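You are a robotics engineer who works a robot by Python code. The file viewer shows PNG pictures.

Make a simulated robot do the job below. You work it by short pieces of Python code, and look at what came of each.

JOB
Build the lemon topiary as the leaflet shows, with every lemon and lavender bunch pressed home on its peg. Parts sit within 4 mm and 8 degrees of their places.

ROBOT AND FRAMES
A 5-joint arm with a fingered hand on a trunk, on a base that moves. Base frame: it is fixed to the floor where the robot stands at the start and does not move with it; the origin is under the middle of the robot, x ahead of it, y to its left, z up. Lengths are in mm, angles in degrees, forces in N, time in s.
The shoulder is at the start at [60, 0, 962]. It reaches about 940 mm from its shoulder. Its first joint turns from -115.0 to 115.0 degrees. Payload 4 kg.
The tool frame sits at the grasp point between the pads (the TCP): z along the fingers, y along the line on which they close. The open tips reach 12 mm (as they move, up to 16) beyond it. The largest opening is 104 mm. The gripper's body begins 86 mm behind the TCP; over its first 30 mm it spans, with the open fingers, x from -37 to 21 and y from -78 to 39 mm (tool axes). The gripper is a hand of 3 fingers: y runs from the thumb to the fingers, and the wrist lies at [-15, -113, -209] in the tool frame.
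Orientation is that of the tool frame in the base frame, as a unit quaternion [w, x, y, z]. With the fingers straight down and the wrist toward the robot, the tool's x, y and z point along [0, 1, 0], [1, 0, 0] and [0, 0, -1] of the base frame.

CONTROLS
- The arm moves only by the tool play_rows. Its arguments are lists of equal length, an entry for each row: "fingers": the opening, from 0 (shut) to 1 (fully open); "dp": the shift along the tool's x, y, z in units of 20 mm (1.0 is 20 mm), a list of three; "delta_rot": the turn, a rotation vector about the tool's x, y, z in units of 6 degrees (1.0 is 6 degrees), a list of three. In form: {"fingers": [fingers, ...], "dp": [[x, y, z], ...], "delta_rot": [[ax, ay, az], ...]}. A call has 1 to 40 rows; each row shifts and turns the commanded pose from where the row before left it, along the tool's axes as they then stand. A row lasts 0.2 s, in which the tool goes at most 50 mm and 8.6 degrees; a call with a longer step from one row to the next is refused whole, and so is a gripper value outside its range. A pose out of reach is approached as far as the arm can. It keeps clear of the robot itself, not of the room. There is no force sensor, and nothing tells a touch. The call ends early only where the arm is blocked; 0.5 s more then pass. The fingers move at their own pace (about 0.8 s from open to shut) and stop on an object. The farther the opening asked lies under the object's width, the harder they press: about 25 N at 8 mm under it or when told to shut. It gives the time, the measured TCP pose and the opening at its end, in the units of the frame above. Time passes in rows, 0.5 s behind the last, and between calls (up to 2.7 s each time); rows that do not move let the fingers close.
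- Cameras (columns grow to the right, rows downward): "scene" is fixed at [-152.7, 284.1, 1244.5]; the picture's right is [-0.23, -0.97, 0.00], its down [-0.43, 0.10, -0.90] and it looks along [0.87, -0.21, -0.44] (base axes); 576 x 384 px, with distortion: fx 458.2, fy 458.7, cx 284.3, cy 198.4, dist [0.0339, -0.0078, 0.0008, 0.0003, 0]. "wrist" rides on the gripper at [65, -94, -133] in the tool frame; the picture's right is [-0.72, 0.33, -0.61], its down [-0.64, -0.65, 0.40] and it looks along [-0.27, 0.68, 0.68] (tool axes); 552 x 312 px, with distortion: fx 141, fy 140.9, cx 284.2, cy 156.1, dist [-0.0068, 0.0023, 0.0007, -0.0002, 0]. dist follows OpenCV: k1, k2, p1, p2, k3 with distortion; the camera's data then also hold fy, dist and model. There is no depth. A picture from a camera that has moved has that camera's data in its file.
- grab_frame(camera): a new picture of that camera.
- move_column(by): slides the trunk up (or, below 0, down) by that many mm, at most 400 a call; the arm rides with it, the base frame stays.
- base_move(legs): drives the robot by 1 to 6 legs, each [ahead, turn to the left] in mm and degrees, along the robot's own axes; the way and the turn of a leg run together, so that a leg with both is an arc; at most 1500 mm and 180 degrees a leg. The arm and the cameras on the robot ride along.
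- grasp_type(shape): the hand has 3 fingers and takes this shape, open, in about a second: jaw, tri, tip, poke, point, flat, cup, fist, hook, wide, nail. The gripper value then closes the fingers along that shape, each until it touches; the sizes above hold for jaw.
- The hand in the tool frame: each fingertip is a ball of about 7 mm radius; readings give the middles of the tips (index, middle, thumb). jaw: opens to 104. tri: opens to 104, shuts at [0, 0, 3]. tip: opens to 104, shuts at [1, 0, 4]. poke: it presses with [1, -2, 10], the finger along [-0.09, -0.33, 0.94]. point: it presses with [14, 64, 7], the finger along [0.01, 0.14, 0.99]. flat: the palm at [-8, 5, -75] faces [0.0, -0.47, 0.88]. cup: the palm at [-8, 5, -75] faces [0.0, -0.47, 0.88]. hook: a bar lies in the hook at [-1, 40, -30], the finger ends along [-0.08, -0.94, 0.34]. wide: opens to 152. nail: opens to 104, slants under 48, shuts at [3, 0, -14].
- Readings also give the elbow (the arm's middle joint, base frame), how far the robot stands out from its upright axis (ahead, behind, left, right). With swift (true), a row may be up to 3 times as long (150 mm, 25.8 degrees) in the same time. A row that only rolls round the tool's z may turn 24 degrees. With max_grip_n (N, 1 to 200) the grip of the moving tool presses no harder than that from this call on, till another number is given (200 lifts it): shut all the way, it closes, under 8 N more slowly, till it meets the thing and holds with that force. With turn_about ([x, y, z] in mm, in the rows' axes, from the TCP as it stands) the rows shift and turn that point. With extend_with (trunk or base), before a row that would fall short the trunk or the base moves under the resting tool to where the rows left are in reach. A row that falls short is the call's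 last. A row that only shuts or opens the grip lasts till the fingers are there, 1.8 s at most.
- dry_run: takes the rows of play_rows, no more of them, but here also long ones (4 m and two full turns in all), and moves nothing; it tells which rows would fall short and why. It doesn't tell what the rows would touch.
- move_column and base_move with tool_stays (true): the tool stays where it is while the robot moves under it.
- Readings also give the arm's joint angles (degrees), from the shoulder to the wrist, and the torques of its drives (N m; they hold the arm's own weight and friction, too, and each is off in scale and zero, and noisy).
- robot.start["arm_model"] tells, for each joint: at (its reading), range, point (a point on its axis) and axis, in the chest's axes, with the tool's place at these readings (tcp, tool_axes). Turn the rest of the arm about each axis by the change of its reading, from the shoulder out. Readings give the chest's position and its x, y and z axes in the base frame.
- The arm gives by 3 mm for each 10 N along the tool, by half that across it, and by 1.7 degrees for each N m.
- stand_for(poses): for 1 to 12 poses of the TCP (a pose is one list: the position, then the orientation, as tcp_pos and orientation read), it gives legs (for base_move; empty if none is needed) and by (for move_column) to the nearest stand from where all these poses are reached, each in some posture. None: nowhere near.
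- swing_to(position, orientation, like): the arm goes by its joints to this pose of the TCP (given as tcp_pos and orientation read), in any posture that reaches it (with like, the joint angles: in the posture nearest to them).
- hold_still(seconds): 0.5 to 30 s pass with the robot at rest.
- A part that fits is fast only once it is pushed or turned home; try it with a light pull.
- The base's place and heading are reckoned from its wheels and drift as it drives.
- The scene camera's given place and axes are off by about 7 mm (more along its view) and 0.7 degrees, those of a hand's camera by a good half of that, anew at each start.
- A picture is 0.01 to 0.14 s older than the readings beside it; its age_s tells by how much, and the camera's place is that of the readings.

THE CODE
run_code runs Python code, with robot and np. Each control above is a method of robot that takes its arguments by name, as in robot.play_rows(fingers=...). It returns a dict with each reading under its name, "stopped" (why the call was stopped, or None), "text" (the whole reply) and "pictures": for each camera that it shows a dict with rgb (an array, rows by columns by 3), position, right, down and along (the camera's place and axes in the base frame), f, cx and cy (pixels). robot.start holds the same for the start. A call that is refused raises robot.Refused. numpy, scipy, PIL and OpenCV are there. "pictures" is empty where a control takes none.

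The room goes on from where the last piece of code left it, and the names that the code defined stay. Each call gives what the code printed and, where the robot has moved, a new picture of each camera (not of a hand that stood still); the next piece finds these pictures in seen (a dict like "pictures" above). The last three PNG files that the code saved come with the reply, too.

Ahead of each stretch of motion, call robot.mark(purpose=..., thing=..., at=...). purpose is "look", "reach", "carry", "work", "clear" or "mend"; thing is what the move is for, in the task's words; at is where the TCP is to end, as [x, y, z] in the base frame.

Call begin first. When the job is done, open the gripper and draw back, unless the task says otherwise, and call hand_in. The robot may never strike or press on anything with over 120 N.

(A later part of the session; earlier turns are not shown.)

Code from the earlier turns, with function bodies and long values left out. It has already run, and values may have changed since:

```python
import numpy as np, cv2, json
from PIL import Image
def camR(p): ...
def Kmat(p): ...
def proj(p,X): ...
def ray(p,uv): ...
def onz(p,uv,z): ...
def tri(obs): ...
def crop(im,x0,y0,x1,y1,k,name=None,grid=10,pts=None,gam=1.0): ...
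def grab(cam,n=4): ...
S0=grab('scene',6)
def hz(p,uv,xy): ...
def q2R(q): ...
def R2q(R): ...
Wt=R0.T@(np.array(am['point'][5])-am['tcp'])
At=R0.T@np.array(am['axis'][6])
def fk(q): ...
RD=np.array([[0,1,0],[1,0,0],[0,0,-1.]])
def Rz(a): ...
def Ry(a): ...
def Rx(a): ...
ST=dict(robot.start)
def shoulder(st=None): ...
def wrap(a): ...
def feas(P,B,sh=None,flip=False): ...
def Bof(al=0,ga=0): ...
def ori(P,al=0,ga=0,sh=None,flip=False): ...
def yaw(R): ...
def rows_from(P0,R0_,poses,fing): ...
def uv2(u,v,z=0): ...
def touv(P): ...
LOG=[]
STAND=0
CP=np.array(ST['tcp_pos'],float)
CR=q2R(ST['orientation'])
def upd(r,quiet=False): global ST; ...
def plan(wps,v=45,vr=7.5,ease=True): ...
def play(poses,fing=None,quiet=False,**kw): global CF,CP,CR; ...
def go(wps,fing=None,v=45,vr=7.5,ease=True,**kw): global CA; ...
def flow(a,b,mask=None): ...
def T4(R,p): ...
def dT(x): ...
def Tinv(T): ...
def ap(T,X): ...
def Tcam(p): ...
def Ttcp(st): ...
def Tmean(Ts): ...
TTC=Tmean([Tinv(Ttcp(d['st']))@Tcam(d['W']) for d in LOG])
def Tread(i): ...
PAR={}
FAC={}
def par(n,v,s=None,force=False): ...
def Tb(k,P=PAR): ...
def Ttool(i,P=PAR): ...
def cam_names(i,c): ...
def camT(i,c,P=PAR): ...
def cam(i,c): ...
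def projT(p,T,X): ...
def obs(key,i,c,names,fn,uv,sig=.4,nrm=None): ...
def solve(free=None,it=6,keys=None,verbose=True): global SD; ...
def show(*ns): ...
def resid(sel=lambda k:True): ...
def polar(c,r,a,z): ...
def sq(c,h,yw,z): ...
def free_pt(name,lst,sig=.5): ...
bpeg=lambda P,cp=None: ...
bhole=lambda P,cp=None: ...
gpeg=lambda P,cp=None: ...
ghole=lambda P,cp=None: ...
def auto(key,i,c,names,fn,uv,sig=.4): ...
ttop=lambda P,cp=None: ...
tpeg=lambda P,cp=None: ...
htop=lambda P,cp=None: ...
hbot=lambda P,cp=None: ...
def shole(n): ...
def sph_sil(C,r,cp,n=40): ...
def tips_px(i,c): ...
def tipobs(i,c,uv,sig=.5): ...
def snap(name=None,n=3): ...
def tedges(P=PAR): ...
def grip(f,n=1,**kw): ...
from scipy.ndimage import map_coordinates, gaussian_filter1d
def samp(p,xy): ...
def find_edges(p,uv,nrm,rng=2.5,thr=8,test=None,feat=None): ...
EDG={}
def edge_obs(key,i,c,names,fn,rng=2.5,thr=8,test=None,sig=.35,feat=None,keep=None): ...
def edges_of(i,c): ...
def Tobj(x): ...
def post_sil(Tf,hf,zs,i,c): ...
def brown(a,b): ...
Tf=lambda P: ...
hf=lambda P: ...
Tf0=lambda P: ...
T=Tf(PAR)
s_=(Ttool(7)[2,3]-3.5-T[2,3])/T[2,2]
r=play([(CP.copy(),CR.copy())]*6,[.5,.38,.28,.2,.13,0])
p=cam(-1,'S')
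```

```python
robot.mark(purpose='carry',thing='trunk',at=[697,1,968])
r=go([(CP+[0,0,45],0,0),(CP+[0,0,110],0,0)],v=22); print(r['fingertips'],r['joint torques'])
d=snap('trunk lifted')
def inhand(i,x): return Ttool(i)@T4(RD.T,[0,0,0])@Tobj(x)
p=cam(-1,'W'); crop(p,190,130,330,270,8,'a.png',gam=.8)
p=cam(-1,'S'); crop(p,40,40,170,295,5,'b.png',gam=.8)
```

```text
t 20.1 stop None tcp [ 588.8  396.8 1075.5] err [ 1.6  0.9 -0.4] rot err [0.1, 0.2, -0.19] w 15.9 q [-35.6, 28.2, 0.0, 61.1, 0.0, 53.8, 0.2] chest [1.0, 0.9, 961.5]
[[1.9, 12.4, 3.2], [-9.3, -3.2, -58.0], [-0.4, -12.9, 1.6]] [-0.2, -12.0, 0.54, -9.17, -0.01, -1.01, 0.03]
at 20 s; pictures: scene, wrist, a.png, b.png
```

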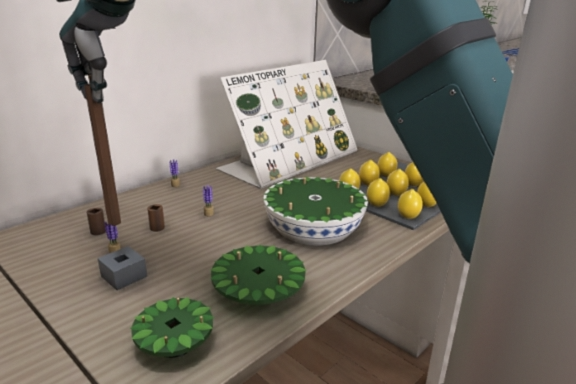

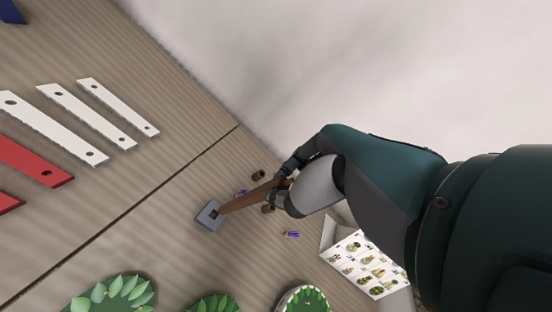

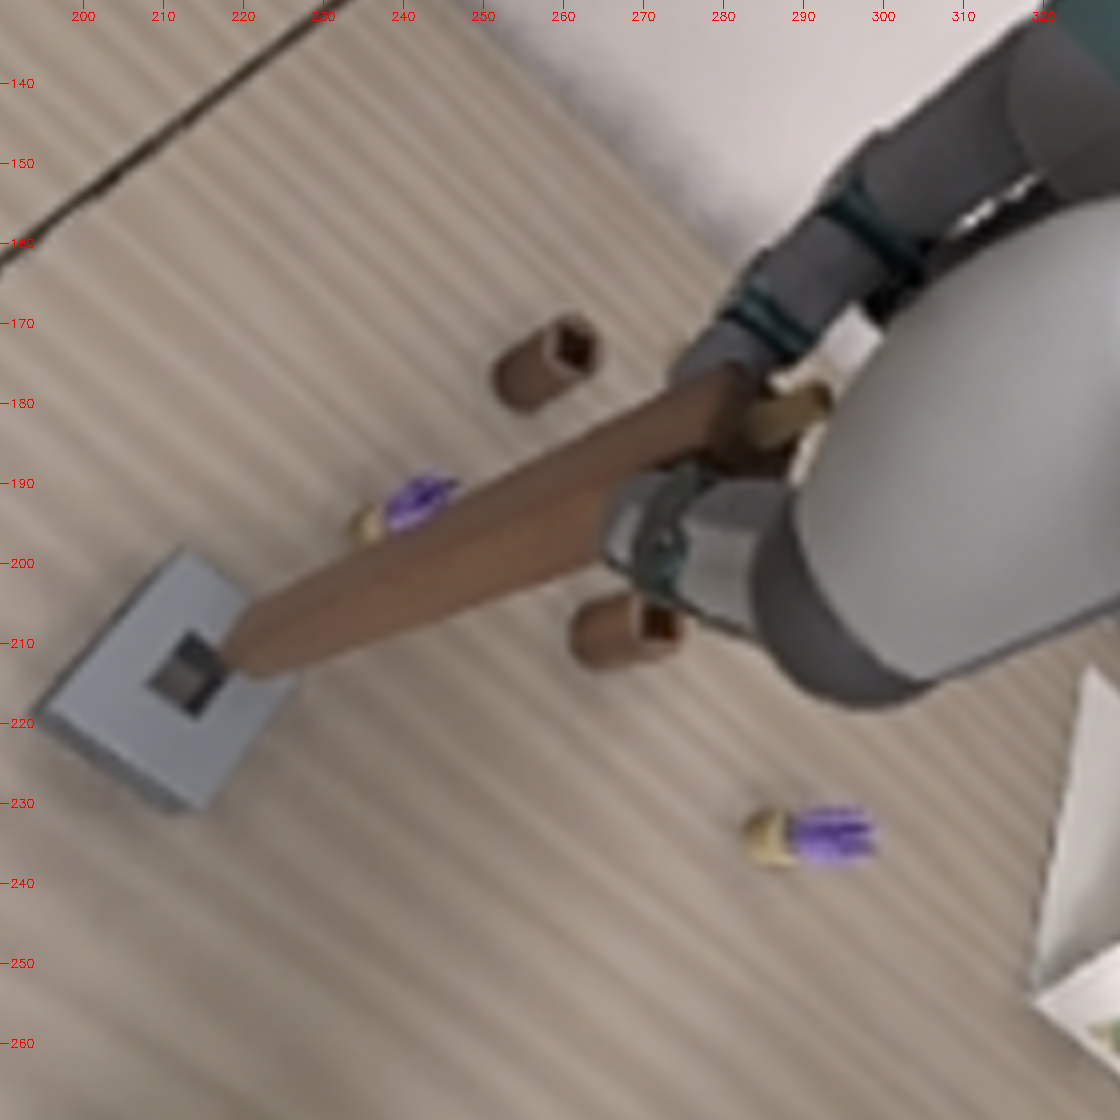

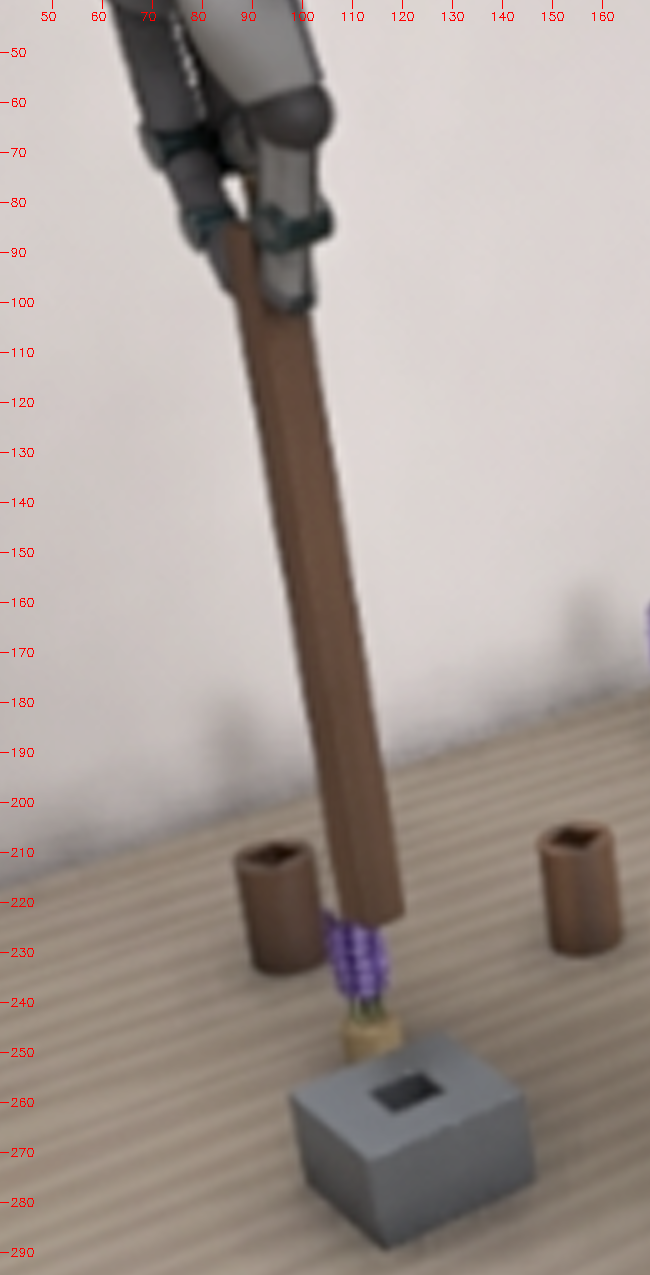

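```python
i=9
auto('htop',i,'W',['hold'],htop,[(212.8,197.7),(195.3,218.2),(214.4,231.2)])
obs('slBc',i,'W',['slBc'],lambda P,cp:P['slBc'][None],(261.3,172.9),.3); obs('slAc',i,'W',['slAc'],lambda P,cp:P['slAc'][None],(271.9,207.6),.4)
obs('lavA',i,'W',['lavA'],lambda P,cp:P['lavA'][None],(285.6,234.4),.5); obs('lf3',i,'W',['lf3'],lambda P,cp:P['lf3'][None],(318.3,254.8),.5); obs('lf4',i,'W',['lf4'],lambda P,cp:P['lf4'][None],(325.6,212.7),.5)
obs('lavC',i,'S',['lavC'],lambda P,cp:P['lavC'][None],(113.8,247.5),.5)
FL=T4(RD.T,[0,0,0])   # upright frame in the tool: x along tool y, y along tool x, z up
def held(i,name,F=FL): return lambda P:Ttool(i,P)@F@Tobj(P[name])
par('tkh',[0,0,11.5,0,0,0],[2,3,2,3,3,10],force=True); par('tkL',[235],5)
Tf=held(i,'tkh'); nm=['tkh','trunkg','tkL','n%d'%i]
auto('ttop',i,'W',nm,lambda P,cp:ap(Tf(P),sq([0,0],hf(P),0,0)),[(281.3,174.6),(277.4,184.3)],.8)
obs('tpeg',i,'W',nm,lambda P,cp:ap(Tf(P),[[0,0,P['trunkg'][1]]]),(291.5,179.8),.5)
auto('tbot',i,'S',nm,lambda P,cp:ap(Tf(P),sq([0,0],hf(P),0,-P['tkL'][0])),[(120.5,222.5),(111,225.3)],.6)
for it in range(3):
    for c in 'WS': edge_obs('tsil',i,c,nm,post_sil(Tf,hf,np.arange(-230,-35,6.),i,c),test=brown)
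    solve(['tkh','tkL','n9'],verbose=False)
solve(); show('tkh','tkL','trunkg','bowl','bowlg','big','wc','sc','zt'); resid(lambda k:k[1]==9)
T=Tf(PAR); print('yaw',np.degrees(np.arctan2(T[1,0],T[0,0])),'axis',T[:3,2].round(4).tolist(),'bottom',ap(T,[0,0,-PAR['tkL'][0]]))
p=cam(i,'W'); crop(p,205,165,305,225,14,'a.png',pts=proj(p,ap(T,np.vstack([sq([0,0],hf(PAR),0,z) for z in np.linspace(-235,0,20)]))),gam=.7)
p=cam(i,'S'); crop(p,70,75,140,235,8,'b.png',pts=proj(p,ap(T,np.vstack([sq([0,0],hf(PAR),0,z) for z in np.linspace(-235,0,20)]))),gam=.7)
print(touv(PAR['bowl']),touv(PAR['big']),[touv(PAR[k]) for k in ('slAc','slBc','lavA','lavB','lavC','lavD','sl1','lt0','lt2','lt7','lt10','lf3','lf5')])
c=cam(0,'S'); print([touv(x) for x in onz(c,[(240,372),(380,266),(485,190),(0,229),(200,166),(0,266),(95,382)],PAR['zt'][0])])
```

```text
solved 181 params, rms 19.13 n 782
tkh [-0.63, -1.0, 12.43, 0.08, -0.42, 2.32] +- [1.38, 0.9, 1.52, 0.26, 0.43, 1.36]
tkL [232.98] +- [1.92]
trunkg [7.63, 13.59] +- [0.03, 0.49]
bowl [698.67, 1.52, 31.94, 811.93] +- [1.53, 0.85, 0.17, 1.77]
bowlg [77.65, 12.31, 8.79] +- [0.3, 0.63, 0.35]
big [501.3, 163.3, 32.19, 780.83] +- [1.14, 0.68, 0.21, 1.78]
wc [5.15, -2.45, 0.3, -0.17, 0.06, -0.11] +- [1.1, 1.08, 1.32, 0.12, 0.13, 0.07]
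sc [4.8, 1.82, 2.74, 0.02, 0.25, -0.64] +- [1.61, 2.3, 1.13, 0.12, 0.12, 0.09]
zt [742.72] +- [1.95]
('htop', 9, 'W') 6 rms 0.31 max 0.41
('slBc', 9, 'W') 2 rms 0.09 max 0.11
('slAc', 9, 'W') 2 rms 0.39 max 0.52
('lavA', 9, 'W') 2 rms 0.29 max 0.39
('lf3', 9, 'W') 2 rms 0.22 max 0.31
('lf4', 9, 'W') 2 rms 0.07 max 0.08
('lavC', 9, 'S') 2 rms 0.57 max 0.66
('ttop', 9, 'W') 4 rms 0.44 max 0.60
('tpeg', 9, 'W') 2 rms 0.12 max 0.15
('tbot', 9, 'S') 4 rms 0.89 max 1.73
('tsil', 9, 'W') 63 rms 0.33 max 2.45
('tsil', 9, 'S') 66 rms 0.10 max 0.25
yaw 37.72631992462501 axis [-0.0015, -0.0067, 1.0] bottom [589.7 397.2 854.9]
[ 590.1 -374.1] [ 510.5 -131.6] [array([ 825. , -123.5]), array([899.9, -26.3]), array([ 797.8, -242.9]), array([ 989.9, -281.1]), array([799.9, -12.2]), array([969. , -93.4]), array([ 424. , -515.2]), array([ 627.3, -550.6]), array([ 626.9, -720.3]), array([ 457.1, -549.3]), array([ 454.8, -799.1]), array([ 814.8, -424.5]), array([ 814.2, -846.4])]
[array([389.5,  16.4]), array([ 395.8, -343. ]), array([ 398.1, -833.6]), array([1053.5,  114.8]), array([1050. , -405.4]), array([903.3, 161. ]), array([516.5, 164. ])]
at 20 s; pictures: a.png, b.png
```

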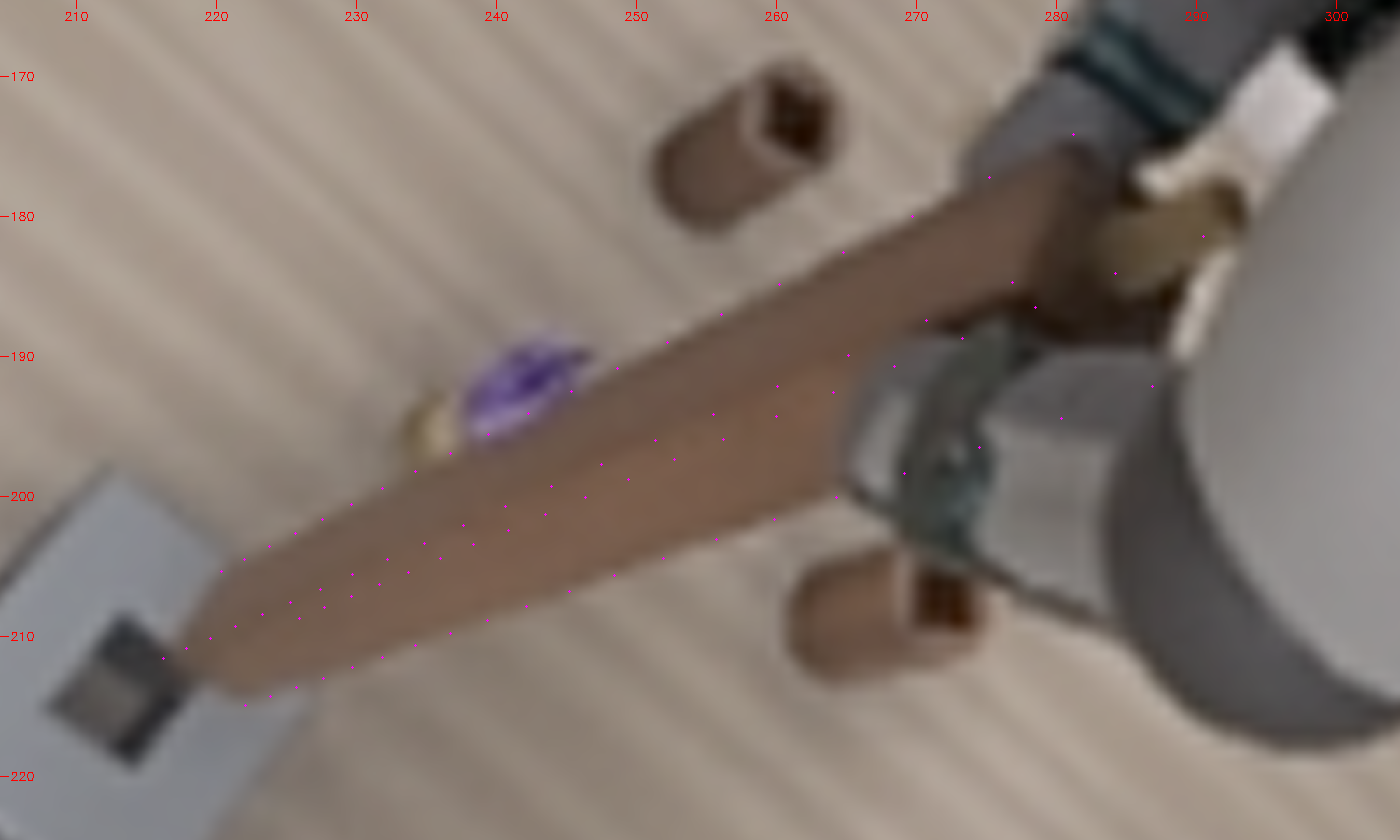

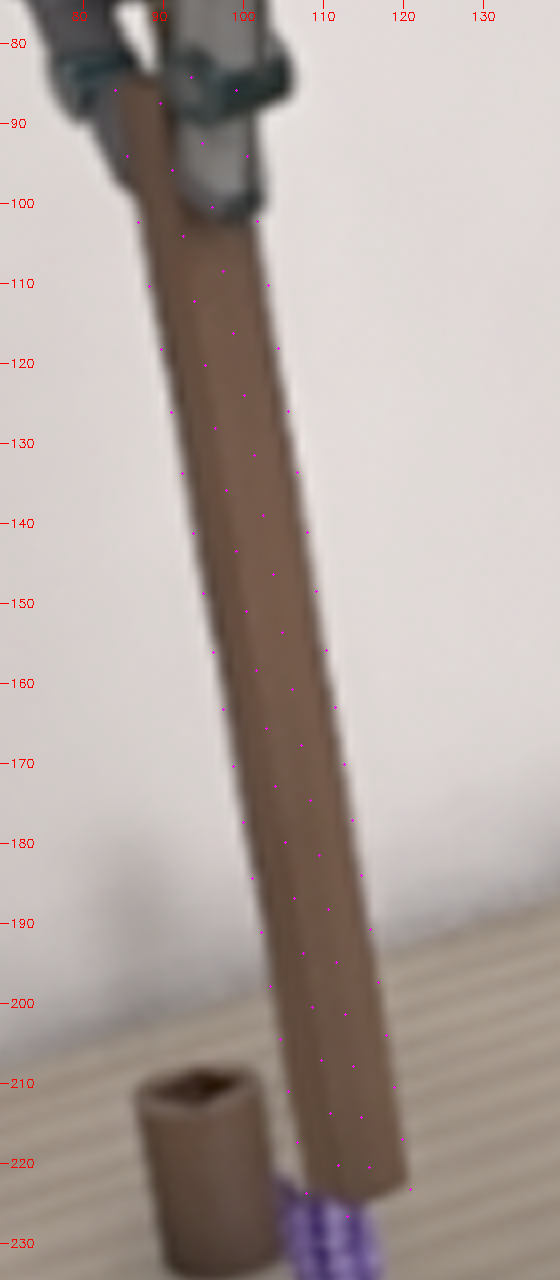

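```python
for k in [('ttop',7,'W'),('tpeg',7,'W'),('tpeg',7,'S'),('tsil',7,'W'),('tsil',7,'S'),('tbot',9,'S'),('ttop',9,'W'),('tpeg',9,'W')]: FAC.pop(k,None)
T9=held(9,'tkh')
obs('tpeg',9,'W',nm,lambda P,cp:ap(T9(P),[[0,0,P['trunkg'][1]]]),(291.5,179.8),.5)
auto('ttop',9,'W',nm,lambda P,cp:ap(T9(P),sq([0,0],hf(P),0,0)),[(281.3,174.6)],.8)
auto('tbot',9,'S',nm,lambda P,cp:ap(T9(P),sq([0,0],hf(P),0,-P['tkL'][0])),[(120.5,222.5)],.6)
solve(); show('tkh','tkL','tk0','wc')
def cross_profile(i,c,T,zs):
    p=cam(i,c); cl=ap(Tinv(T),p['position']); d=cl[:2]/np.linalg.norm(cl[:2]); e=np.array([-d[1],d[0],0]); s=np.arange(-16,16.01,.25)
    pr=np.mean([samp(LOG[i][c],proj(p,ap(T,s[:,None]*e+[0,0,z]))) for z in zs],0)
    C=sq([0,0],8,0,0); L=np.linalg.norm(cl[:2]); pos=(C@e)*L/(L-C[:,:2]@d)
    return s,pr,pos,C[:,:2]@d
def plot(curves,marks,name=None,W=800,H=300,lo=None,hi=None):
    o=np.full((H,W,3),255,np.uint8); xs=curves[0][0]; ys=np.concatenate([c[1] for c in curves]); lo=ys.min() if lo is None else lo; hi=ys.max() if hi is None else hi
    fx=lambda x:(x-xs[0])/(xs[-1]-xs[0])*(W-1); fy=lambda y:(H-1)-(y-lo)/(hi-lo)*(H-1)
    for x in np.arange(np.ceil(xs[0]/2)*2,xs[-1],2): cv2.line(o,(int(fx(x)),0),(int(fx(x)),H),(230,230,230)); cv2.putText(o,'%d'%x,(int(fx(x)),12),0,.35,(0,0,0))
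    for m in marks: cv2.line(o,(int(fx(m)),0),(int(fx(m)),H),(255,0,255))
    for (x,y),col in zip(curves,[(200,0,0),(0,150,0),(0,0,200)]): cv2.polylines(o,[np.c_[fx(x),fy(y)].astype(np.int32)],False,col)
    return o
out=[]
for (i,c,T,zs) in [(9,'W',T9(PAR),np.arange(-110,-50,3)),(4,'W',Tf0(PAR),np.arange(-130,-70,3)),(9,'S',T9(PAR),np.arange(-150,-50,3)),(0,'S',Tf0(PAR),np.arange(-70,-20,3))]:
    s,pr,pos,dep=cross_profile(i,c,T,zs); print(i,c,pos,dep); out.append(plot([(s,pr[:,k]) for k in range(3)],pos,lo=30,hi=180))
Image.fromarray(np.vstack([np.hstack(out[:2]),np.hstack(out[2:])])).save('a.png')
```

```text
solved 175 params, rms 0.83 n 660
tkh [-1.65, -1.03, 11.04, -0.03, -0.61, 2.93] +- [1.39, 0.92, 1.53, 0.27, 0.43, 1.52]
tkL [233.97] +- [2.08]
tk0 [591.47, 395.33, 977.04, 0.12, 0.19, 34.22] +- [1.29, 0.94, 5.0, 0.1, 0.17, 0.85]
wc [4.14, -1.18, 1.38, -0.18, 0.05, -0.09] +- [1.11, 1.11, 1.33, 0.12, 0.13, 0.08]
9 W [-11.1  -1.4  11.4   1.2] [ -1.3  11.2   1.3 -11.2]
4 W [-10.9  -2.4  11.3   1.9] [ -2.1  11.1   2.1 -11.1]
9 S [-10.9  -3.1  10.9   3. ] [ -3.   10.9   3.  -10.9]
0 S [-10.6  -3.9  10.7   3.7] [ -3.8  10.7   3.8 -10.7]
at 20 s; pictures: a.png
```

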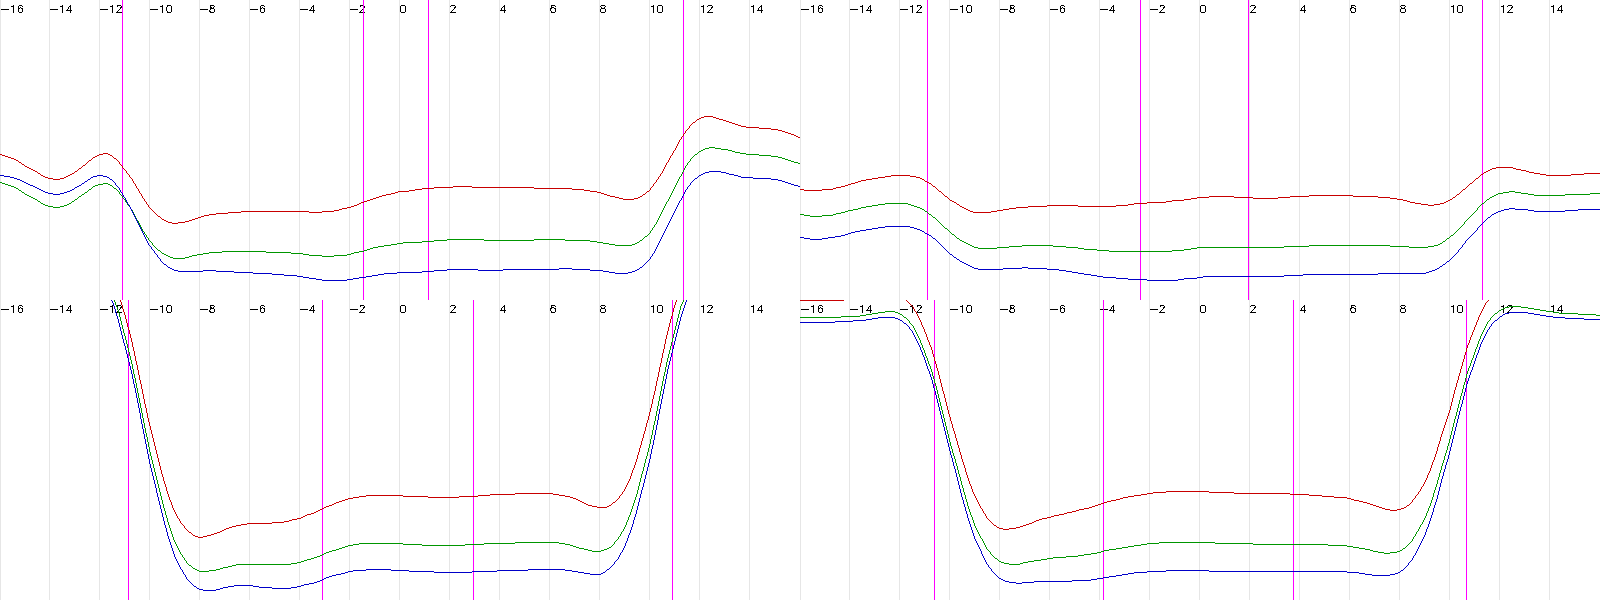

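```python
def tri_tool(i,w,s):
    X,e=tri([(cam(i,'W'),np.array(w,float)),(cam(i,'S'),np.array(s,float))]); return ap(Tinv(Ttool(i)),X),e
for n,i,w,s in [('iDIP52',3,(288,159),(83,120.5)),('iPIP52',3,(299,149),(77.5,104)),('iMCP52',3,(324,142),(76,80)),('tIP52',3,(270,214),(112,125.5)),('tMCP52',3,(295,209),(108,103)),
  ('iDIP70',2,(289,155.5),(197,94)),('iPIP70',2,(300,147),(196,80)),('iMCP70',2,(324,140),(197,57)),('tIP70',2,(268,220),(222.5,101.5)),('tMCP70',2,(294,212),(220,80)),('tCMC70',2,(338,178),(210,52))]:
    print(n,*tri_tool(i,w,s))
def hand(w):
    h=w/2+7; C=[]
    for x0,x1 in((6,10),(-11.5,-9)):
        tip=(x0,h,4); dip=(x0,.86*h+9,-12); pip=((x0+x1)/2,.55*h+24,-37); mcp=(x1,32,-80)
        C+=[(tip,dip,7),(dip,dip,10),(dip,pip,8),(pip,pip,11),(pip,mcp,9)]
    tip=(0,-h,4); ip=(0,-(.8*h+6),-15); m=(-2,-(.45*h+20),-50); c=(2,-30,-92)
    C+=[(tip,ip,7.5),(ip,ip,12),(ip,m,8),(m,m,12),(m,c,15)]
    A=At; W=Wt
    for x in(6,-22): C+=[((x,24,-92),(x,-40,-125),16)]
    C+=[(W+A*103,W+A*60,34),(W+A*40,W,36),((72,-104,-146),(72,-104,-146),22),((70,-103,-145),W+A*70,6)]
    return [(np.array(a,float),np.array(b,float),r) for a,b,r in C]
def hand_pts(w,step=5):
    P=[]
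    for a,b,r in hand(w):
        n=max(1,int(np.linalg.norm(b-a)/step)+1); P+=[np.r_[a+(b-a)*t,r] for t in np.linspace(0,1,n)]
    return np.array(P)
def draw_hand(i,c,box,k):
    p=cam(i,c); o=crop(p,*box,k,gam=.7); H=hand_pts(LOG[i]['st']['grip_width'],12); X=ap(Ttool(i),H[:,:3]); uv=proj(p,X); dd=(X-p['position'])@p['along']
    for (u,v),r,z in zip(uv,H[:,3],dd):
        if z>30: cv2.circle(o,(int((u-box[0]+.5)*k),int((v-box[1]+.5)*k)),int(r/z*p['f']*k),(255,0,255),1)
    return o
Image.fromarray(np.hstack([draw_hand(4,'S',(50,10,200,195),5),draw_hand(3,'S',(40,0,190,185),5)])).save('a.png')
Image.fromarray(draw_hand(3,'W',(230,100,450,280),6)).save('b.png')
```

```text
iDIP52 [ 6.1 34.4 -9. ] [array([-0.1, -0.1]), array([ 0.1, -0. ])]
iPIP52 [ 11.6  30.3 -37.1] [array([-0.1, -0.2]), array([ 0.2, -0. ])]
iMCP52 [ 14.   11.4 -76.9] [array([-1.1, -1.6]), array([ 1.2, -0.1])]
tIP52 [  1.1 -42.4 -15.4] [array([0.7, 0.8]), array([-0.6,  0.3])]
tMCP52 [  0.8 -42.1 -49.3] [array([0.4, 0.4]), array([-0.2,  0.1])]
iDIP70 [  8.6  37.9 -11.7] [array([-0.2, -0.4]), array([ 0.3, -0. ])]
iPIP70 [ 10.8  34.4 -36.9] [array([0.1, 0.2]), array([-0.2,  0. ])]
iMCP70 [ 15.3   9.4 -79.1] [array([-0.4, -0.5]), array([ 0.3, -0.1])]
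tIP70 [  1.3 -47.9 -15.9] [array([0.3, 0.4]), array([-0.3,  0.1])]
tMCP70 [  2.  -45.  -50.1] [array([-0., -0.]), array([ 0., -0.])]
tCMC70 [ 11.5 -35.4 -92.9] [array([-1.3, -0.6]), array([ 0.3, -0.3])]
at 20 s; pictures: a.png, b.png
```

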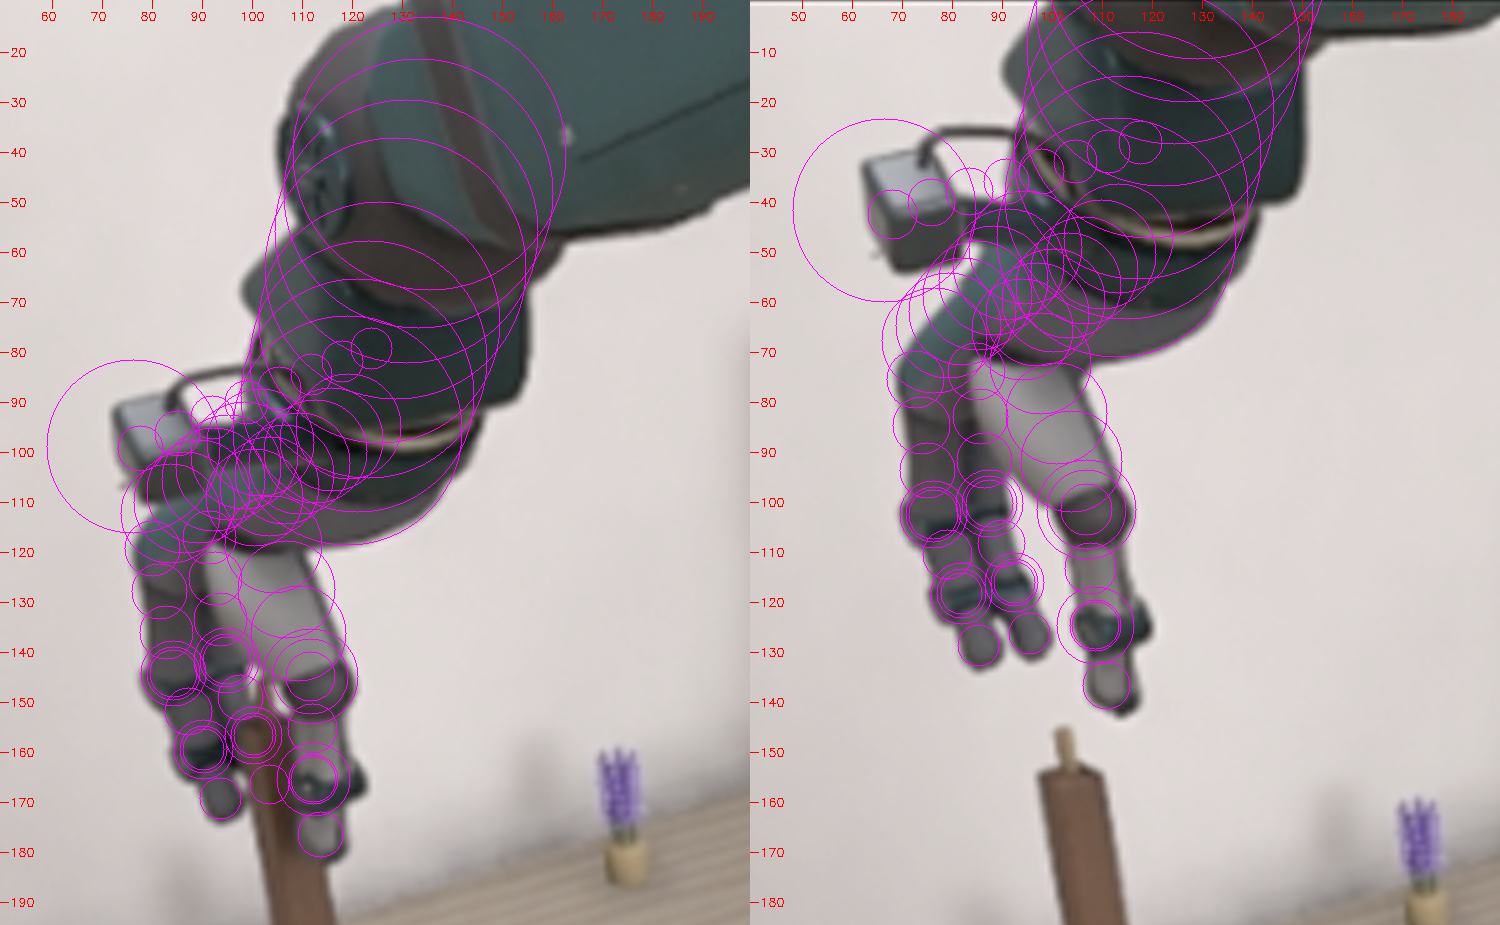

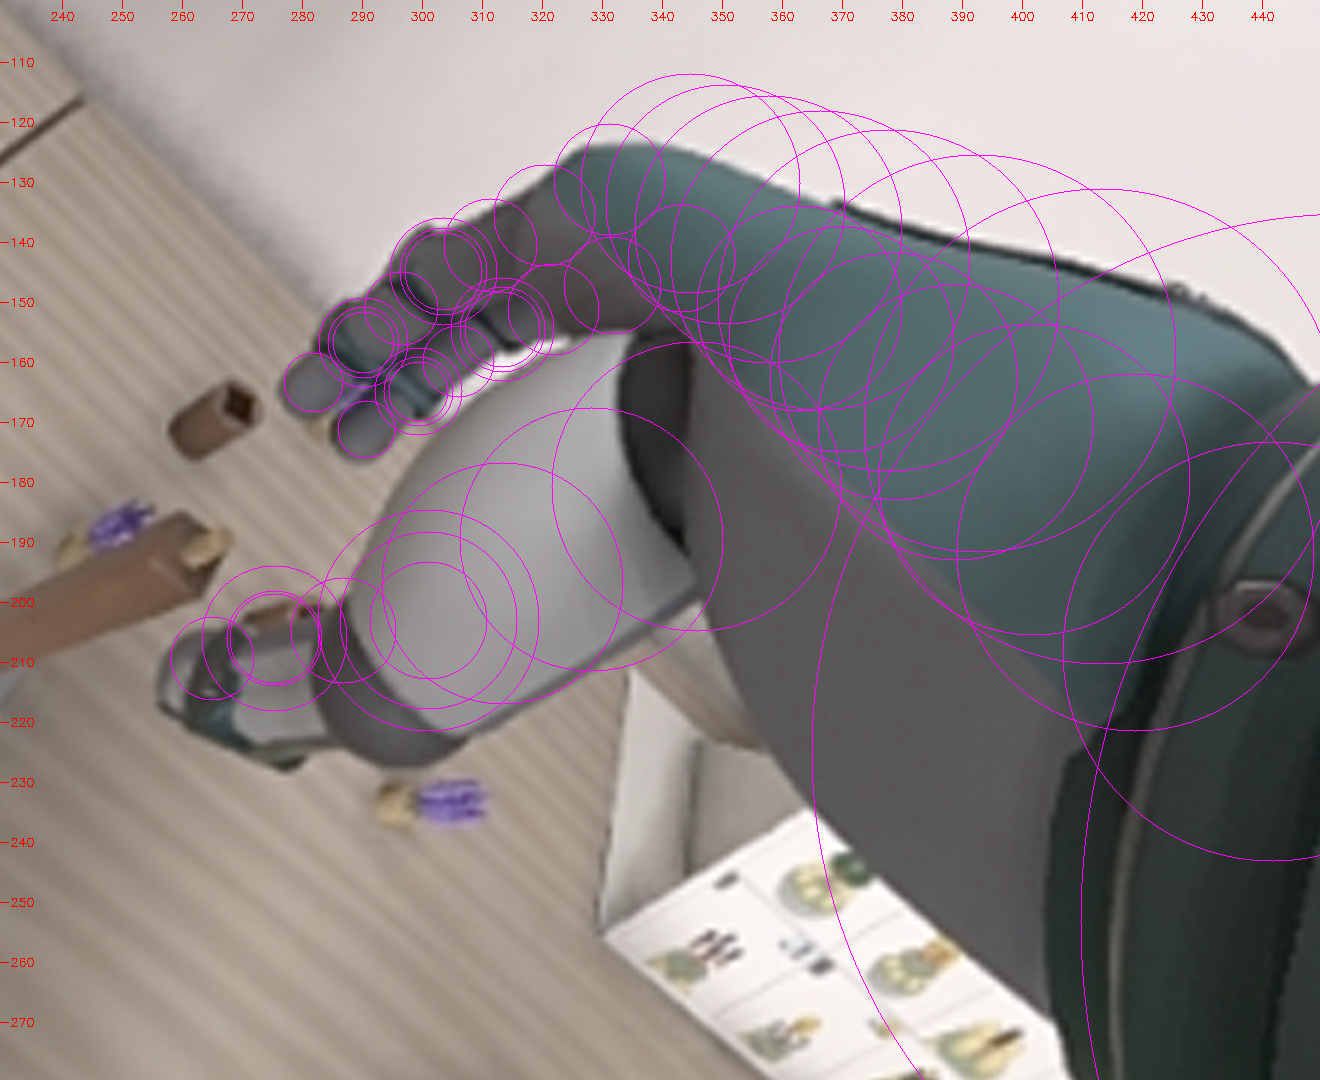

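```python
def hand(w):
    h=w/2+7; C=[]
    for x0,x1 in((6,13),(-11.5,-7)):
        tip=(x0,h,4.5); dip=(x0,.7*h+11,-11); pip=((x0+x1)/2,.45*h+18,-37); mcp=(x1,16,-80)
        C+=[(tip,dip,7),(dip,dip,10),(dip,pip,8),(pip,pip,11),(pip,mcp,10)]
    tip=(0,-h,4); ip=(0,-(.7*h+17),-15); m=(0,-(.3*h+31),-50); c=(3,-28,-92)
    C+=[(tip,ip,8),(ip,ip,12),(ip,m,8),(m,m,12),((2,-(.2*h+28),-62),c,16)]
    A=At; W=Wt
    for x in(8,-20): C+=[((x,18,-88),(x,-45,-122),15)]
    C+=[(W+A*103,W+A*60,34),(W+A*40,W,39),((70,-103,-143),(70,-103,-143),18),((70,-103,-143),W+A*75,6)]
    return [(np.array(a,float),np.array(b,float),r) for a,b,r in C]
def d_cyl(X,c,r,z0,z1):
    dr=np.linalg.norm(X[:,:2]-np.array(c[:2]),axis=1)-r; dz=np.maximum(z0-X[:,2],X[:,2]-z1)
    return np.where((dr>0)&(dz>0),np.hypot(dr,dz),np.maximum(dr,dz))
LA,LB=26.,33.
def d_lem(X,c):   # c: centre of the lemon's body
    D=X-c; k0=np.linalg.norm(D/[LA,LA,LB],axis=1); k1=np.linalg.norm(D/[LA**2,LA**2,LB**2],axis=1)
    return np.minimum(k0*(k0-1)/k1,np.linalg.norm(D-[0,0,33],axis=1)-5)
def clear(P,R,w,obst):
    H=hand_pts(w); X=H[:,:3]@R.T+P; return [float((o(X)-H[:,3]).min().round(0)) for o in obst]
B=PAR['bowl']; pegs=bpeg(PAR); sh=np.r_[B[:2]-470*np.array([np.cos(np.radians(30.4)),np.sin(np.radians(30.4))]),962]
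ob_tr=lambda X:d_cyl(X,B,10,800,1005)
for j in range(6):
    P=np.r_[pegs[j,:2],B[3]+36]; print('peg',j,touv(P)-touv(B))
    ob_l=lambda X:np.min([d_lem(X,np.r_[pegs[k,:2],B[3]+33]) for k in range(6) if k!=j],0)
    for ga in (0,10,20,28):
        print('  ga',ga,[ (al,*clear(P,ori(P,al,-ga,sh),64,[ob_tr,ob_l])) for al in(-30,-15,0,15,30)], (Bof(0,-ga)@At)[2].round(2))
```

```text
peg 0 [ 66.8 -39.5]
  ga 0 [(-30, -24.0, -1.0), (-15, -12.0, 4.0), (0, -2.0, 14.0), (15, -3.0, 25.0), (30, 0.0, 23.0)] -0.8
  ga 10 [(-30, -23.0, -3.0), (-15, -14.0, 3.0), (0, -2.0, 12.0), (15, 9.0, 22.0), (30, 9.0, 22.0)] -0.68
  ga 20 [(-30, -24.0, -2.0), (-15, -14.0, 4.0), (0, -3.0, 11.0), (15, 8.0, 19.0), (30, 7.0, 16.0)] -0.54
  ga 28 [(-30, -23.0, -0.0), (-15, -14.0, 5.0), (0, -3.0, 11.0), (15, 5.0, 15.0), (30, 6.0, 2.0)] -0.42
peg 1 [67.6 38.1]
  ga 0 [(-30, 3.0, 21.0), (-15, -8.0, 21.0), (0, -22.0, 10.0), (15, -33.0, 2.0), (30, -25.0, -2.0)] -0.8
  ga 10 [(-30, 3.0, 15.0), (-15, -10.0, 17.0), (0, -21.0, 8.0), (15, -25.0, -0.0), (30, -20.0, -5.0)] -0.68
  ga 20 [(-30, 8.0, 9.0), (-15, -4.0, 14.0), (0, -11.0, 7.0), (15, -19.0, -0.0), (30, -20.0, -5.0)] -0.54
  ga 28 [(-30, 12.0, 4.0), (-15, 4.0, 8.0), (0, -8.0, 7.0), (15, -19.0, 1.0), (30, -20.0, -3.0)] -0.42
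peg 2 [ 0.8 77.6]
  ga 0 [(-30, 38.0, -3.0), (-15, 45.0, -1.0), (0, 32.0, 6.0), (15, 8.0, 2.0), (30, -3.0, 5.0)] -0.8
  ga 10 [(-30, 42.0, -6.0), (-15, 52.0, -4.0), (0, 32.0, 3.0), (15, 11.0, 4.0), (30, 3.0, 4.0)] -0.68
  ga 20 [(-30, 44.0, -7.0), (-15, 52.0, -4.0), (0, 32.0, 2.0), (15, 16.0, 6.0), (30, 12.0, 5.0)] -0.54
  ga 28 [(-30, 46.0, -5.0), (-15, 51.0, -3.0), (0, 35.0, 2.0), (15, 22.0, 3.0), (30, 19.0, 1.0)] -0.42
peg 3 [-66.8  39.5]
  ga 0 [(-30, 44.0, 5.0), (-15, 33.0, 4.0), (0, 20.0, 9.0), (15, 18.0, 20.0), (30, 20.0, 9.0)] -0.8
  ga 10 [(-30, 41.0, 6.0), (-15, 31.0, 5.0), (0, 22.0, 10.0), (15, 19.0, 18.0), (30, 21.0, 15.0)] -0.68
  ga 20 [(-30, 39.0, 7.0), (-15, 30.0, 7.0), (0, 23.0, 11.0), (15, 20.0, 19.0), (30, 20.0, 21.0)] -0.54
  ga 28 [(-30, 35.0, 9.0), (-15, 31.0, 10.0), (0, 25.0, 13.0), (15, 22.0, 17.0), (30, 22.0, 17.0)] -0.42
peg 4 [-67.6 -38.1]
  ga 0 [(-30, 20.0, 12.0), (-15, 18.0, 11.0), (0, 26.0, 4.0), (15, 43.0, 5.0), (30, 54.0, 5.0)] -0.8
  ga 10 [(-30, 20.0, 17.0), (-15, 21.0, 10.0), (0, 30.0, 4.0), (15, 41.0, 5.0), (30, 50.0, 6.0)] -0.68
  ga 20 [(-30, 22.0, 19.0), (-15, 24.0, 11.0), (0, 31.0, 6.0), (15, 40.0, 6.0), (30, 46.0, 8.0)] -0.54
  ga 28 [(-30, 24.0, 19.0), (-15, 26.0, 13.0), (0, 32.0, 9.0), (15, 37.0, 8.0), (30, 35.0, 6.0)] -0.42
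peg 5 [ -0.8 -77.6]
  ga 0 [(-30, -1.0, 4.0), (-15, 20.0, 5.0), (0, 43.0, 3.0), (15, 42.0, -2.0), (30, 35.0, -2.0)] -0.8
  ga 10 [(-30, 5.0, 5.0), (-15, 22.0, 7.0), (0, 43.0, -1.0), (15, 48.0, -5.0), (30, 38.0, -6.0)] -0.68
  ga 20 [(-30, 13.0, -1.0), (-15, 24.0, 4.0), (0, 43.0, -2.0), (15, 50.0, -6.0), (30, 41.0, -7.0)] -0.54
  ga 28 [(-30, 20.0, -7.0), (-15, 28.0, -3.0), (0, 43.0, -3.0), (15, 50.0, -6.0), (30, 42.0, -10.0)] -0.42
at 20 s; pictures: none, as the robot has not moved
```

```python
for j in range(6):
    P=np.r_[pegs[j,:2],B[3]+38]; print('peg',j,touv(P)-touv(B))
    ob_l=lambda X:np.min([d_lem(X,np.r_[pegs[k,:2],B[3]+33]) for k in range(6) if k!=j],0)
    for ga in (0,10,15,20,25,30):
        print('  ga',ga,[ (al,round(yaw(ori(P,al,ga,sh))),*clear(P,ori(P,al,ga,sh),64,[ob_tr,ob_l])) for al in(-20,-10,0,10,20)], (Bof(0,ga)@At)[2].round(2))
    if j<2: print('  flip',[ (al,*clear(P,ori(P,al,0,sh,True),64,[ob_tr,ob_l])) for al in(-20,-8,8,20)])
```

```text
peg 0 [ 66.8 -39.5]
  ga 0 [(-20, 51, -16.0, 3.0), (-10, 39, -8.0, 8.0), (0, 25, -2.0, 15.0), (10, 11, -4.0, 22.0), (20, -1, -1.0, 29.0)] -0.8
  ga 10 [(-20, 58, -17.0, 5.0), (-10, 43, -11.0, 9.0), (0, 25, -4.0, 18.0), (10, 7, 3.0, 28.0), (20, -8, 1.0, 26.0)] -0.89
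  ga 15 [(-20, 63, -13.0, 6.0), (-10, 47, -7.0, 8.0), (0, 25, 9.0, 19.0), (10, 3, 17.0, 31.0), (20, -13, 15.0, 23.0)] -0.93
  ga 20 [(-20, 70, -11.0, 7.0), (-10, 52, -3.0, 8.0), (0, 25, 20.0, 20.0), (10, -2, 19.0, 31.0), (20, -19, 20.0, 20.0)] -0.96
  ga 25 [(-20, 79, -10.0, -0.0), (-10, 61, -0.0, 9.0), (0, 25, 26.0, 21.0), (10, -10, 22.0, 27.0), (20, -28, 23.0, 17.0)] -0.98
  ga 30 [(-20, 91, -7.0, -8.0), (-10, 76, -7.0, 6.0), (0, 25, 29.0, 23.0), (10, -25, 28.0, 20.0), (20, -39, 23.0, 14.0)] -0.99
  flip [(-20, 30.0, 4.0), (-8, 23.0, 7.0), (8, 17.0, 17.0), (20, 20.0, 20.0)]
peg 1 [67.6 38.1]
  ga 0 [(-20, 60, -4.0, 25.0), (-10, 47, -13.0, 18.0), (0, 33, -22.0, 11.0), (10, 19, -30.0, 5.0), (20, 7, -35.0, 1.0)] -0.8
  ga 10 [(-20, 66, 2.0, 29.0), (-10, 51, -2.0, 24.0), (0, 33, -10.0, 15.0), (10, 15, -26.0, 7.0), (20, 1, -38.0, 5.0)] -0.89
  ga 15 [(-20, 71, 9.0, 26.0), (-10, 55, 9.0, 28.0), (0, 33, 2.0, 16.0), (10, 12, -17.0, 7.0), (20, -4, -39.0, 7.0)] -0.93
  ga 20 [(-20, 78, 17.0, 23.0), (-10, 60, 19.0, 32.0), (0, 33, 15.0, 17.0), (10, 6, -7.0, 8.0), (20, -11, -35.0, 4.0)] -0.96
  ga 25 [(-20, 87, 24.0, 19.0), (-10, 69, 22.0, 30.0), (0, 33, 29.0, 18.0), (10, -2, -0.0, 10.0), (20, -19, -32.0, -2.0)] -0.98
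  ga 30 [(-20, 100, 30.0, 15.0), (-10, 84, 27.0, 22.0), (0, 33, 31.0, 20.0), (10, -17, 1.0, 3.0), (20, -31, -32.0, -8.0)] -0.99
  flip [(-20, 19.0, 20.0), (-8, 19.0, 12.0), (8, 27.0, 3.0), (20, 35.0, 3.0)]
peg 2 [ 0.8 77.6]
  ga 0 [(-20, 65, 46.0, -1.0), (-10, 52, 40.0, 1.0), (0, 38, 32.0, 7.0), (10, 24, 16.0, 3.0), (20, 12, 0.0, 3.0)] -0.8
  ga 10 [(-20, 72, 41.0, 5.0), (-10, 57, 34.0, 5.0), (0, 38, 21.0, 6.0), (10, 20, 14.0, 1.0), (20, 5, -4.0, 3.0)] -0.89
  ga 15 [(-20, 77, 38.0, 8.0), (-10, 60, 34.0, 6.0), (0, 38, 19.0, 5.0), (10, 16, 10.0, 0.0), (20, 0, -7.0, 2.0)] -0.93
  ga 20 [(-20, 83, 34.0, 13.0), (-10, 65, 37.0, 8.0), (0, 38, 18.0, 5.0), (10, 11, 5.0, 1.0), (20, -6, -12.0, 2.0)] -0.96
  ga 25 [(-20, 93, 30.0, 19.0), (-10, 74, 41.0, 11.0), (0, 38, 19.0, 5.0), (10, 3, 1.0, -1.0), (20, -15, -16.0, 4.0)] -0.98
  ga 30 [(-20, 105, 26.0, 26.0), (-10, 89, 33.0, 18.0), (0, 38, 23.0, 5.0), (10, -12, -5.0, -3.0), (20, -27, -10.0, 10.0)] -0.99
peg 3 [-66.8  39.5]
  ga 0 [(-20, 61, 37.0, 6.0), (-10, 48, 29.0, 4.0), (0, 34, 20.0, 9.0), (10, 19, 17.0, 16.0), (20, 7, 20.0, 21.0)] -0.8
  ga 10 [(-20, 68, 42.0, 2.0), (-10, 52, 31.0, 2.0), (0, 34, 14.0, 7.0), (10, 15, 14.0, 19.0), (20, 0, 15.0, 15.0)] -0.89
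  ga 15 [(-20, 73, 45.0, 1.0), (-10, 56, 34.0, 2.0), (0, 34, 8.0, 6.0), (10, 11, 12.0, 21.0), (20, -5, 14.0, 10.0)] -0.93
  ga 20 [(-20, 80, 50.0, 1.0), (-10, 61, 37.0, 2.0), (0, 34, 3.0, 5.0), (10, 6, 5.0, 21.0), (20, -11, 15.0, 4.0)] -0.96
  ga 25 [(-20, 89, 55.0, 4.0), (-10, 70, 38.0, -1.0), (0, 34, -1.0, 2.0), (10, -2, 2.0, 15.0), (20, -20, 19.0, -3.0)] -0.98
  ga 30 [(-20, 102, 60.0, 11.0), (-10, 86, 41.0, 2.0), (0, 34, -3.0, -0.0), (10, -17, 10.0, 3.0), (20, -32, 28.0, -8.0)] -0.99
peg 4 [-67.6 -38.1]
  ga 0 [(-20, 50, 18.0, 14.0), (-10, 37, 18.0, 8.0), (0, 23, 26.0, 4.0), (10, 8, 39.0, 5.0), (20, -4, 47.0, 5.0)] -0.8
  ga 10 [(-20, 57, 15.0, 18.0), (-10, 41, 13.0, 10.0), (0, 23, 23.0, 1.0), (10, 4, 42.0, 3.0), (20, -11, 51.0, 4.0)] -0.89
  ga 15 [(-20, 62, 13.0, 14.0), (-10, 45, 10.0, 11.0), (0, 23, 21.0, 1.0), (10, 0, 44.0, 2.0), (20, -16, 54.0, 4.0)] -0.93
  ga 20 [(-20, 69, 11.0, 8.0), (-10, 50, 6.0, 14.0), (0, 23, 18.0, 0.0), (10, -5, 48.0, 1.0), (20, -22, 56.0, 7.0)] -0.96
  ga 25 [(-20, 78, 14.0, 0.0), (-10, 59, -1.0, 20.0), (0, 23, 17.0, -1.0), (10, -13, 36.0, 1.0), (20, -31, 45.0, 11.0)] -0.98
  ga 30 [(-20, 91, 21.0, -7.0), (-10, 75, -5.0, 7.0), (0, 23, 16.0, -4.0), (10, -28, 20.0, 6.0), (20, -43, 41.0, 13.0)] -0.99
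peg 5 [ -0.8 -77.6]
  ga 0 [(-20, 46, 12.0, 4.0), (-10, 34, 28.0, 8.0), (0, 19, 43.0, 3.0), (10, 5, 45.0, -0.0), (20, -7, 41.0, -1.0)] -0.8
  ga 10 [(-20, 53, 8.0, 2.0), (-10, 38, 26.0, 4.0), (0, 19, 32.0, 8.0), (10, 1, 16.0, 5.0), (20, -14, 18.0, 5.0)] -0.89
  ga 15 [(-20, 58, 5.0, 3.0), (-10, 41, 25.0, 3.0), (0, 19, 19.0, 9.0), (10, -3, 6.0, 6.0), (20, -18, 14.0, 10.0)] -0.93
  ga 20 [(-20, 65, 1.0, 1.0), (-10, 47, 23.0, -0.0), (0, 19, 7.0, 11.0), (10, -8, 5.0, 9.0), (20, -25, 18.0, 15.0)] -0.96
  ga 25 [(-20, 74, -5.0, 0.0), (-10, 55, 20.0, -1.0), (0, 19, -0.0, 11.0), (10, -16, 14.0, 13.0), (20, -34, 28.0, 21.0)] -0.98
  ga 30 [(-20, 86, -14.0, 3.0), (-10, 71, 10.0, -4.0), (0, 19, 1.0, 10.0), (10, -31, 30.0, 21.0), (20, -45, 25.0, 28.0)] -0.99
at 20 s; pictures: none, as the robot has not moved
```

```python
r=go([((448,291,1080),0,0)],v=35)
def basepose(st=None):
    st=st or ST; ax=np.array(st['chest axes']); return np.r_[st['chest position'][:2],np.degrees(np.arctan2(ax[0][1],ax[0][0]))]
def shoulder(st=None):
    st=st or ST; b=basepose(st); h=np.radians(b[2]); return np.array(st['chest position'])+60*np.array([np.cos(h),np.sin(h),0])
def Tchest(st=None):
    st=st or ST; b=basepose(st); return T4(Rz(b[2]),st['chest position'])
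def drive(legs):
    global CP,CR,STAND
    T0=Tchest(); r=robot.base_move(legs=[[float(a),float(b)] for a,b in legs]); M=Tchest(r)@Tinv(T0)
    CP=ap(M,CP); CR=M[:3,:3]@CR; upd(r)
    k=STAND+1; par('b%d'%k,PAR['b%d'%STAND],[30,30,3]); par('s%d'%k,np.zeros(6),[.5,.5,.5,.06,.06,.06]); STAND=k
    print('base',basepose(),r['robot x, y, heading'],r['stopped']); return r
r=drive([[0,-43.4]]); print(r['text'])
d=snap('turned'); print({k:v for k,v in d['S'].items() if k in('position','along')})
```

```text
t 22.0 stop None tcp [ 447.5  292.5 1079.6] err [-0.5  1.5 -0.4] rot err [0.0, 0.0, 0.27] w 15.8 q [-35.2, -3.7, 0.0, 101.8, 0.0, 44.8, -0.1] chest [0.9, 0.8, 961.5]
t 24.3 stop None tcp [ 524.  -102.2 1079.3] err [ 0.3  1.1 -0.7] rot err [0.09, 0.07, -0.08] w 15.7 q [-35.2, -3.6, 0.0, 101.8, 0.0, 44.9, 0.3] chest [0.9, 0.7, 961.5]
base [  0.9   0.7 -44.2] [-0.3, 0.6, -44.5] None
t: 24.3
tcp_pos: [524.0, -102.2, 1079.3]
orientation: [-0.001, 0.762, 0.648, 0.0]
grip_width: 15.7
shape: tip
fingertips: [[1.9, 12.4, 3.2], [-9.3, -3.2, -58.0], [2.6, -13.1, 2.2]]
joint angles: [-35.2, -3.6, 0.0, 101.8, 0.0, 44.9, 0.3]
joint torques: [0.01, -5.63, 0.47, -9.58, -0.01, -0.99, 0.0]
elbow: [58.8, -42.6, 1302.7]
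trunk travel left (down, up): [-475.0, 515.0]
robot x, y, heading: [-0.3, 0.6, -44.5]
stands out: [495.0, 286.0, 333.0, 326.0]
chest position: [0.9, 0.7, 961.5]
chest axes: [[0.7165, -0.6976, 0.0], [0.6976, 0.7165, -0.0002], [0.0002, 0.0001, 1.0]]
{'position': array([-152.7,  284.1, 1244.5]), 'along': array([ 0.9, -0.2, -0.4])}
at 24 s; pictures: scene, wrist
```

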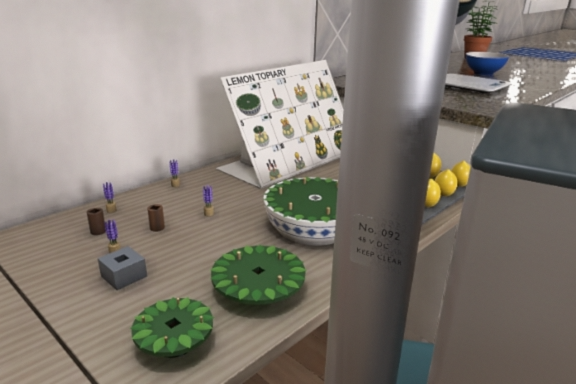

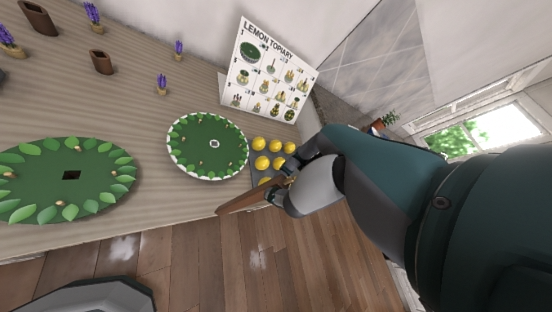

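```python
def cam_names(i,c):
    par('n%d'%i,np.zeros(6),[.3,.3,.3,.07,.07,.07]); k=LOG[i]['stand']
    return ['wc','n%d'%i,'b%d'%k] if c=='W' else ['sc']
TS0=Tcam(S0)
def camT(i,c,P=PAR):
    if c=='W': return Ttool(i,P)@TTC@dT(P['wc'])
    return TS0@dT(P['sc'])
p=cam(-1,'W'); crop(p,0,215,200,312,8,'a.png',gam=.7)
for z in (200,300,400,500):
    print(z,ap(Tinv(Tchest()),onz(p,[(20,310),(60,288),(80,281),(130,277),(152,288),(157,310)],z))[:,:2].round(0).tolist())
crop(LOG[-1]['S'],330,200,576,384,5,'b.png',gam=.7)
crop(p,0,0,330,230,5,'c.png',pts=proj(p,np.vstack([bpeg(PAR),bhole(PAR),gpeg(PAR),ghole(PAR)]+[PAR[k] for k in('slAc','slBc','lavA','lavB','lavC','lavD','lf1','lf2','lf3','lf4','lf5')])))
```

```text
200 [[10.0, 264.0], [76.0, 273.0], [115.0, 265.0], [230.0, 191.0], [283.0, 104.0], [283.0, 15.0]]
300 [[42.0, 267.0], [101.0, 275.0], [136.0, 268.0], [240.0, 201.0], [288.0, 123.0], [289.0, 42.0]]
400 [[75.0, 269.0], [127.0, 276.0], [158.0, 270.0], [251.0, 211.0], [294.0, 141.0], [294.0, 69.0]]
500 [[107.0, 272.0], [153.0, 278.0], [180.0, 272.0], [261.0, 220.0], [299.0, 159.0], [299.0, 96.0]]
at 24 s; pictures: a.png, b.png, c.png
```

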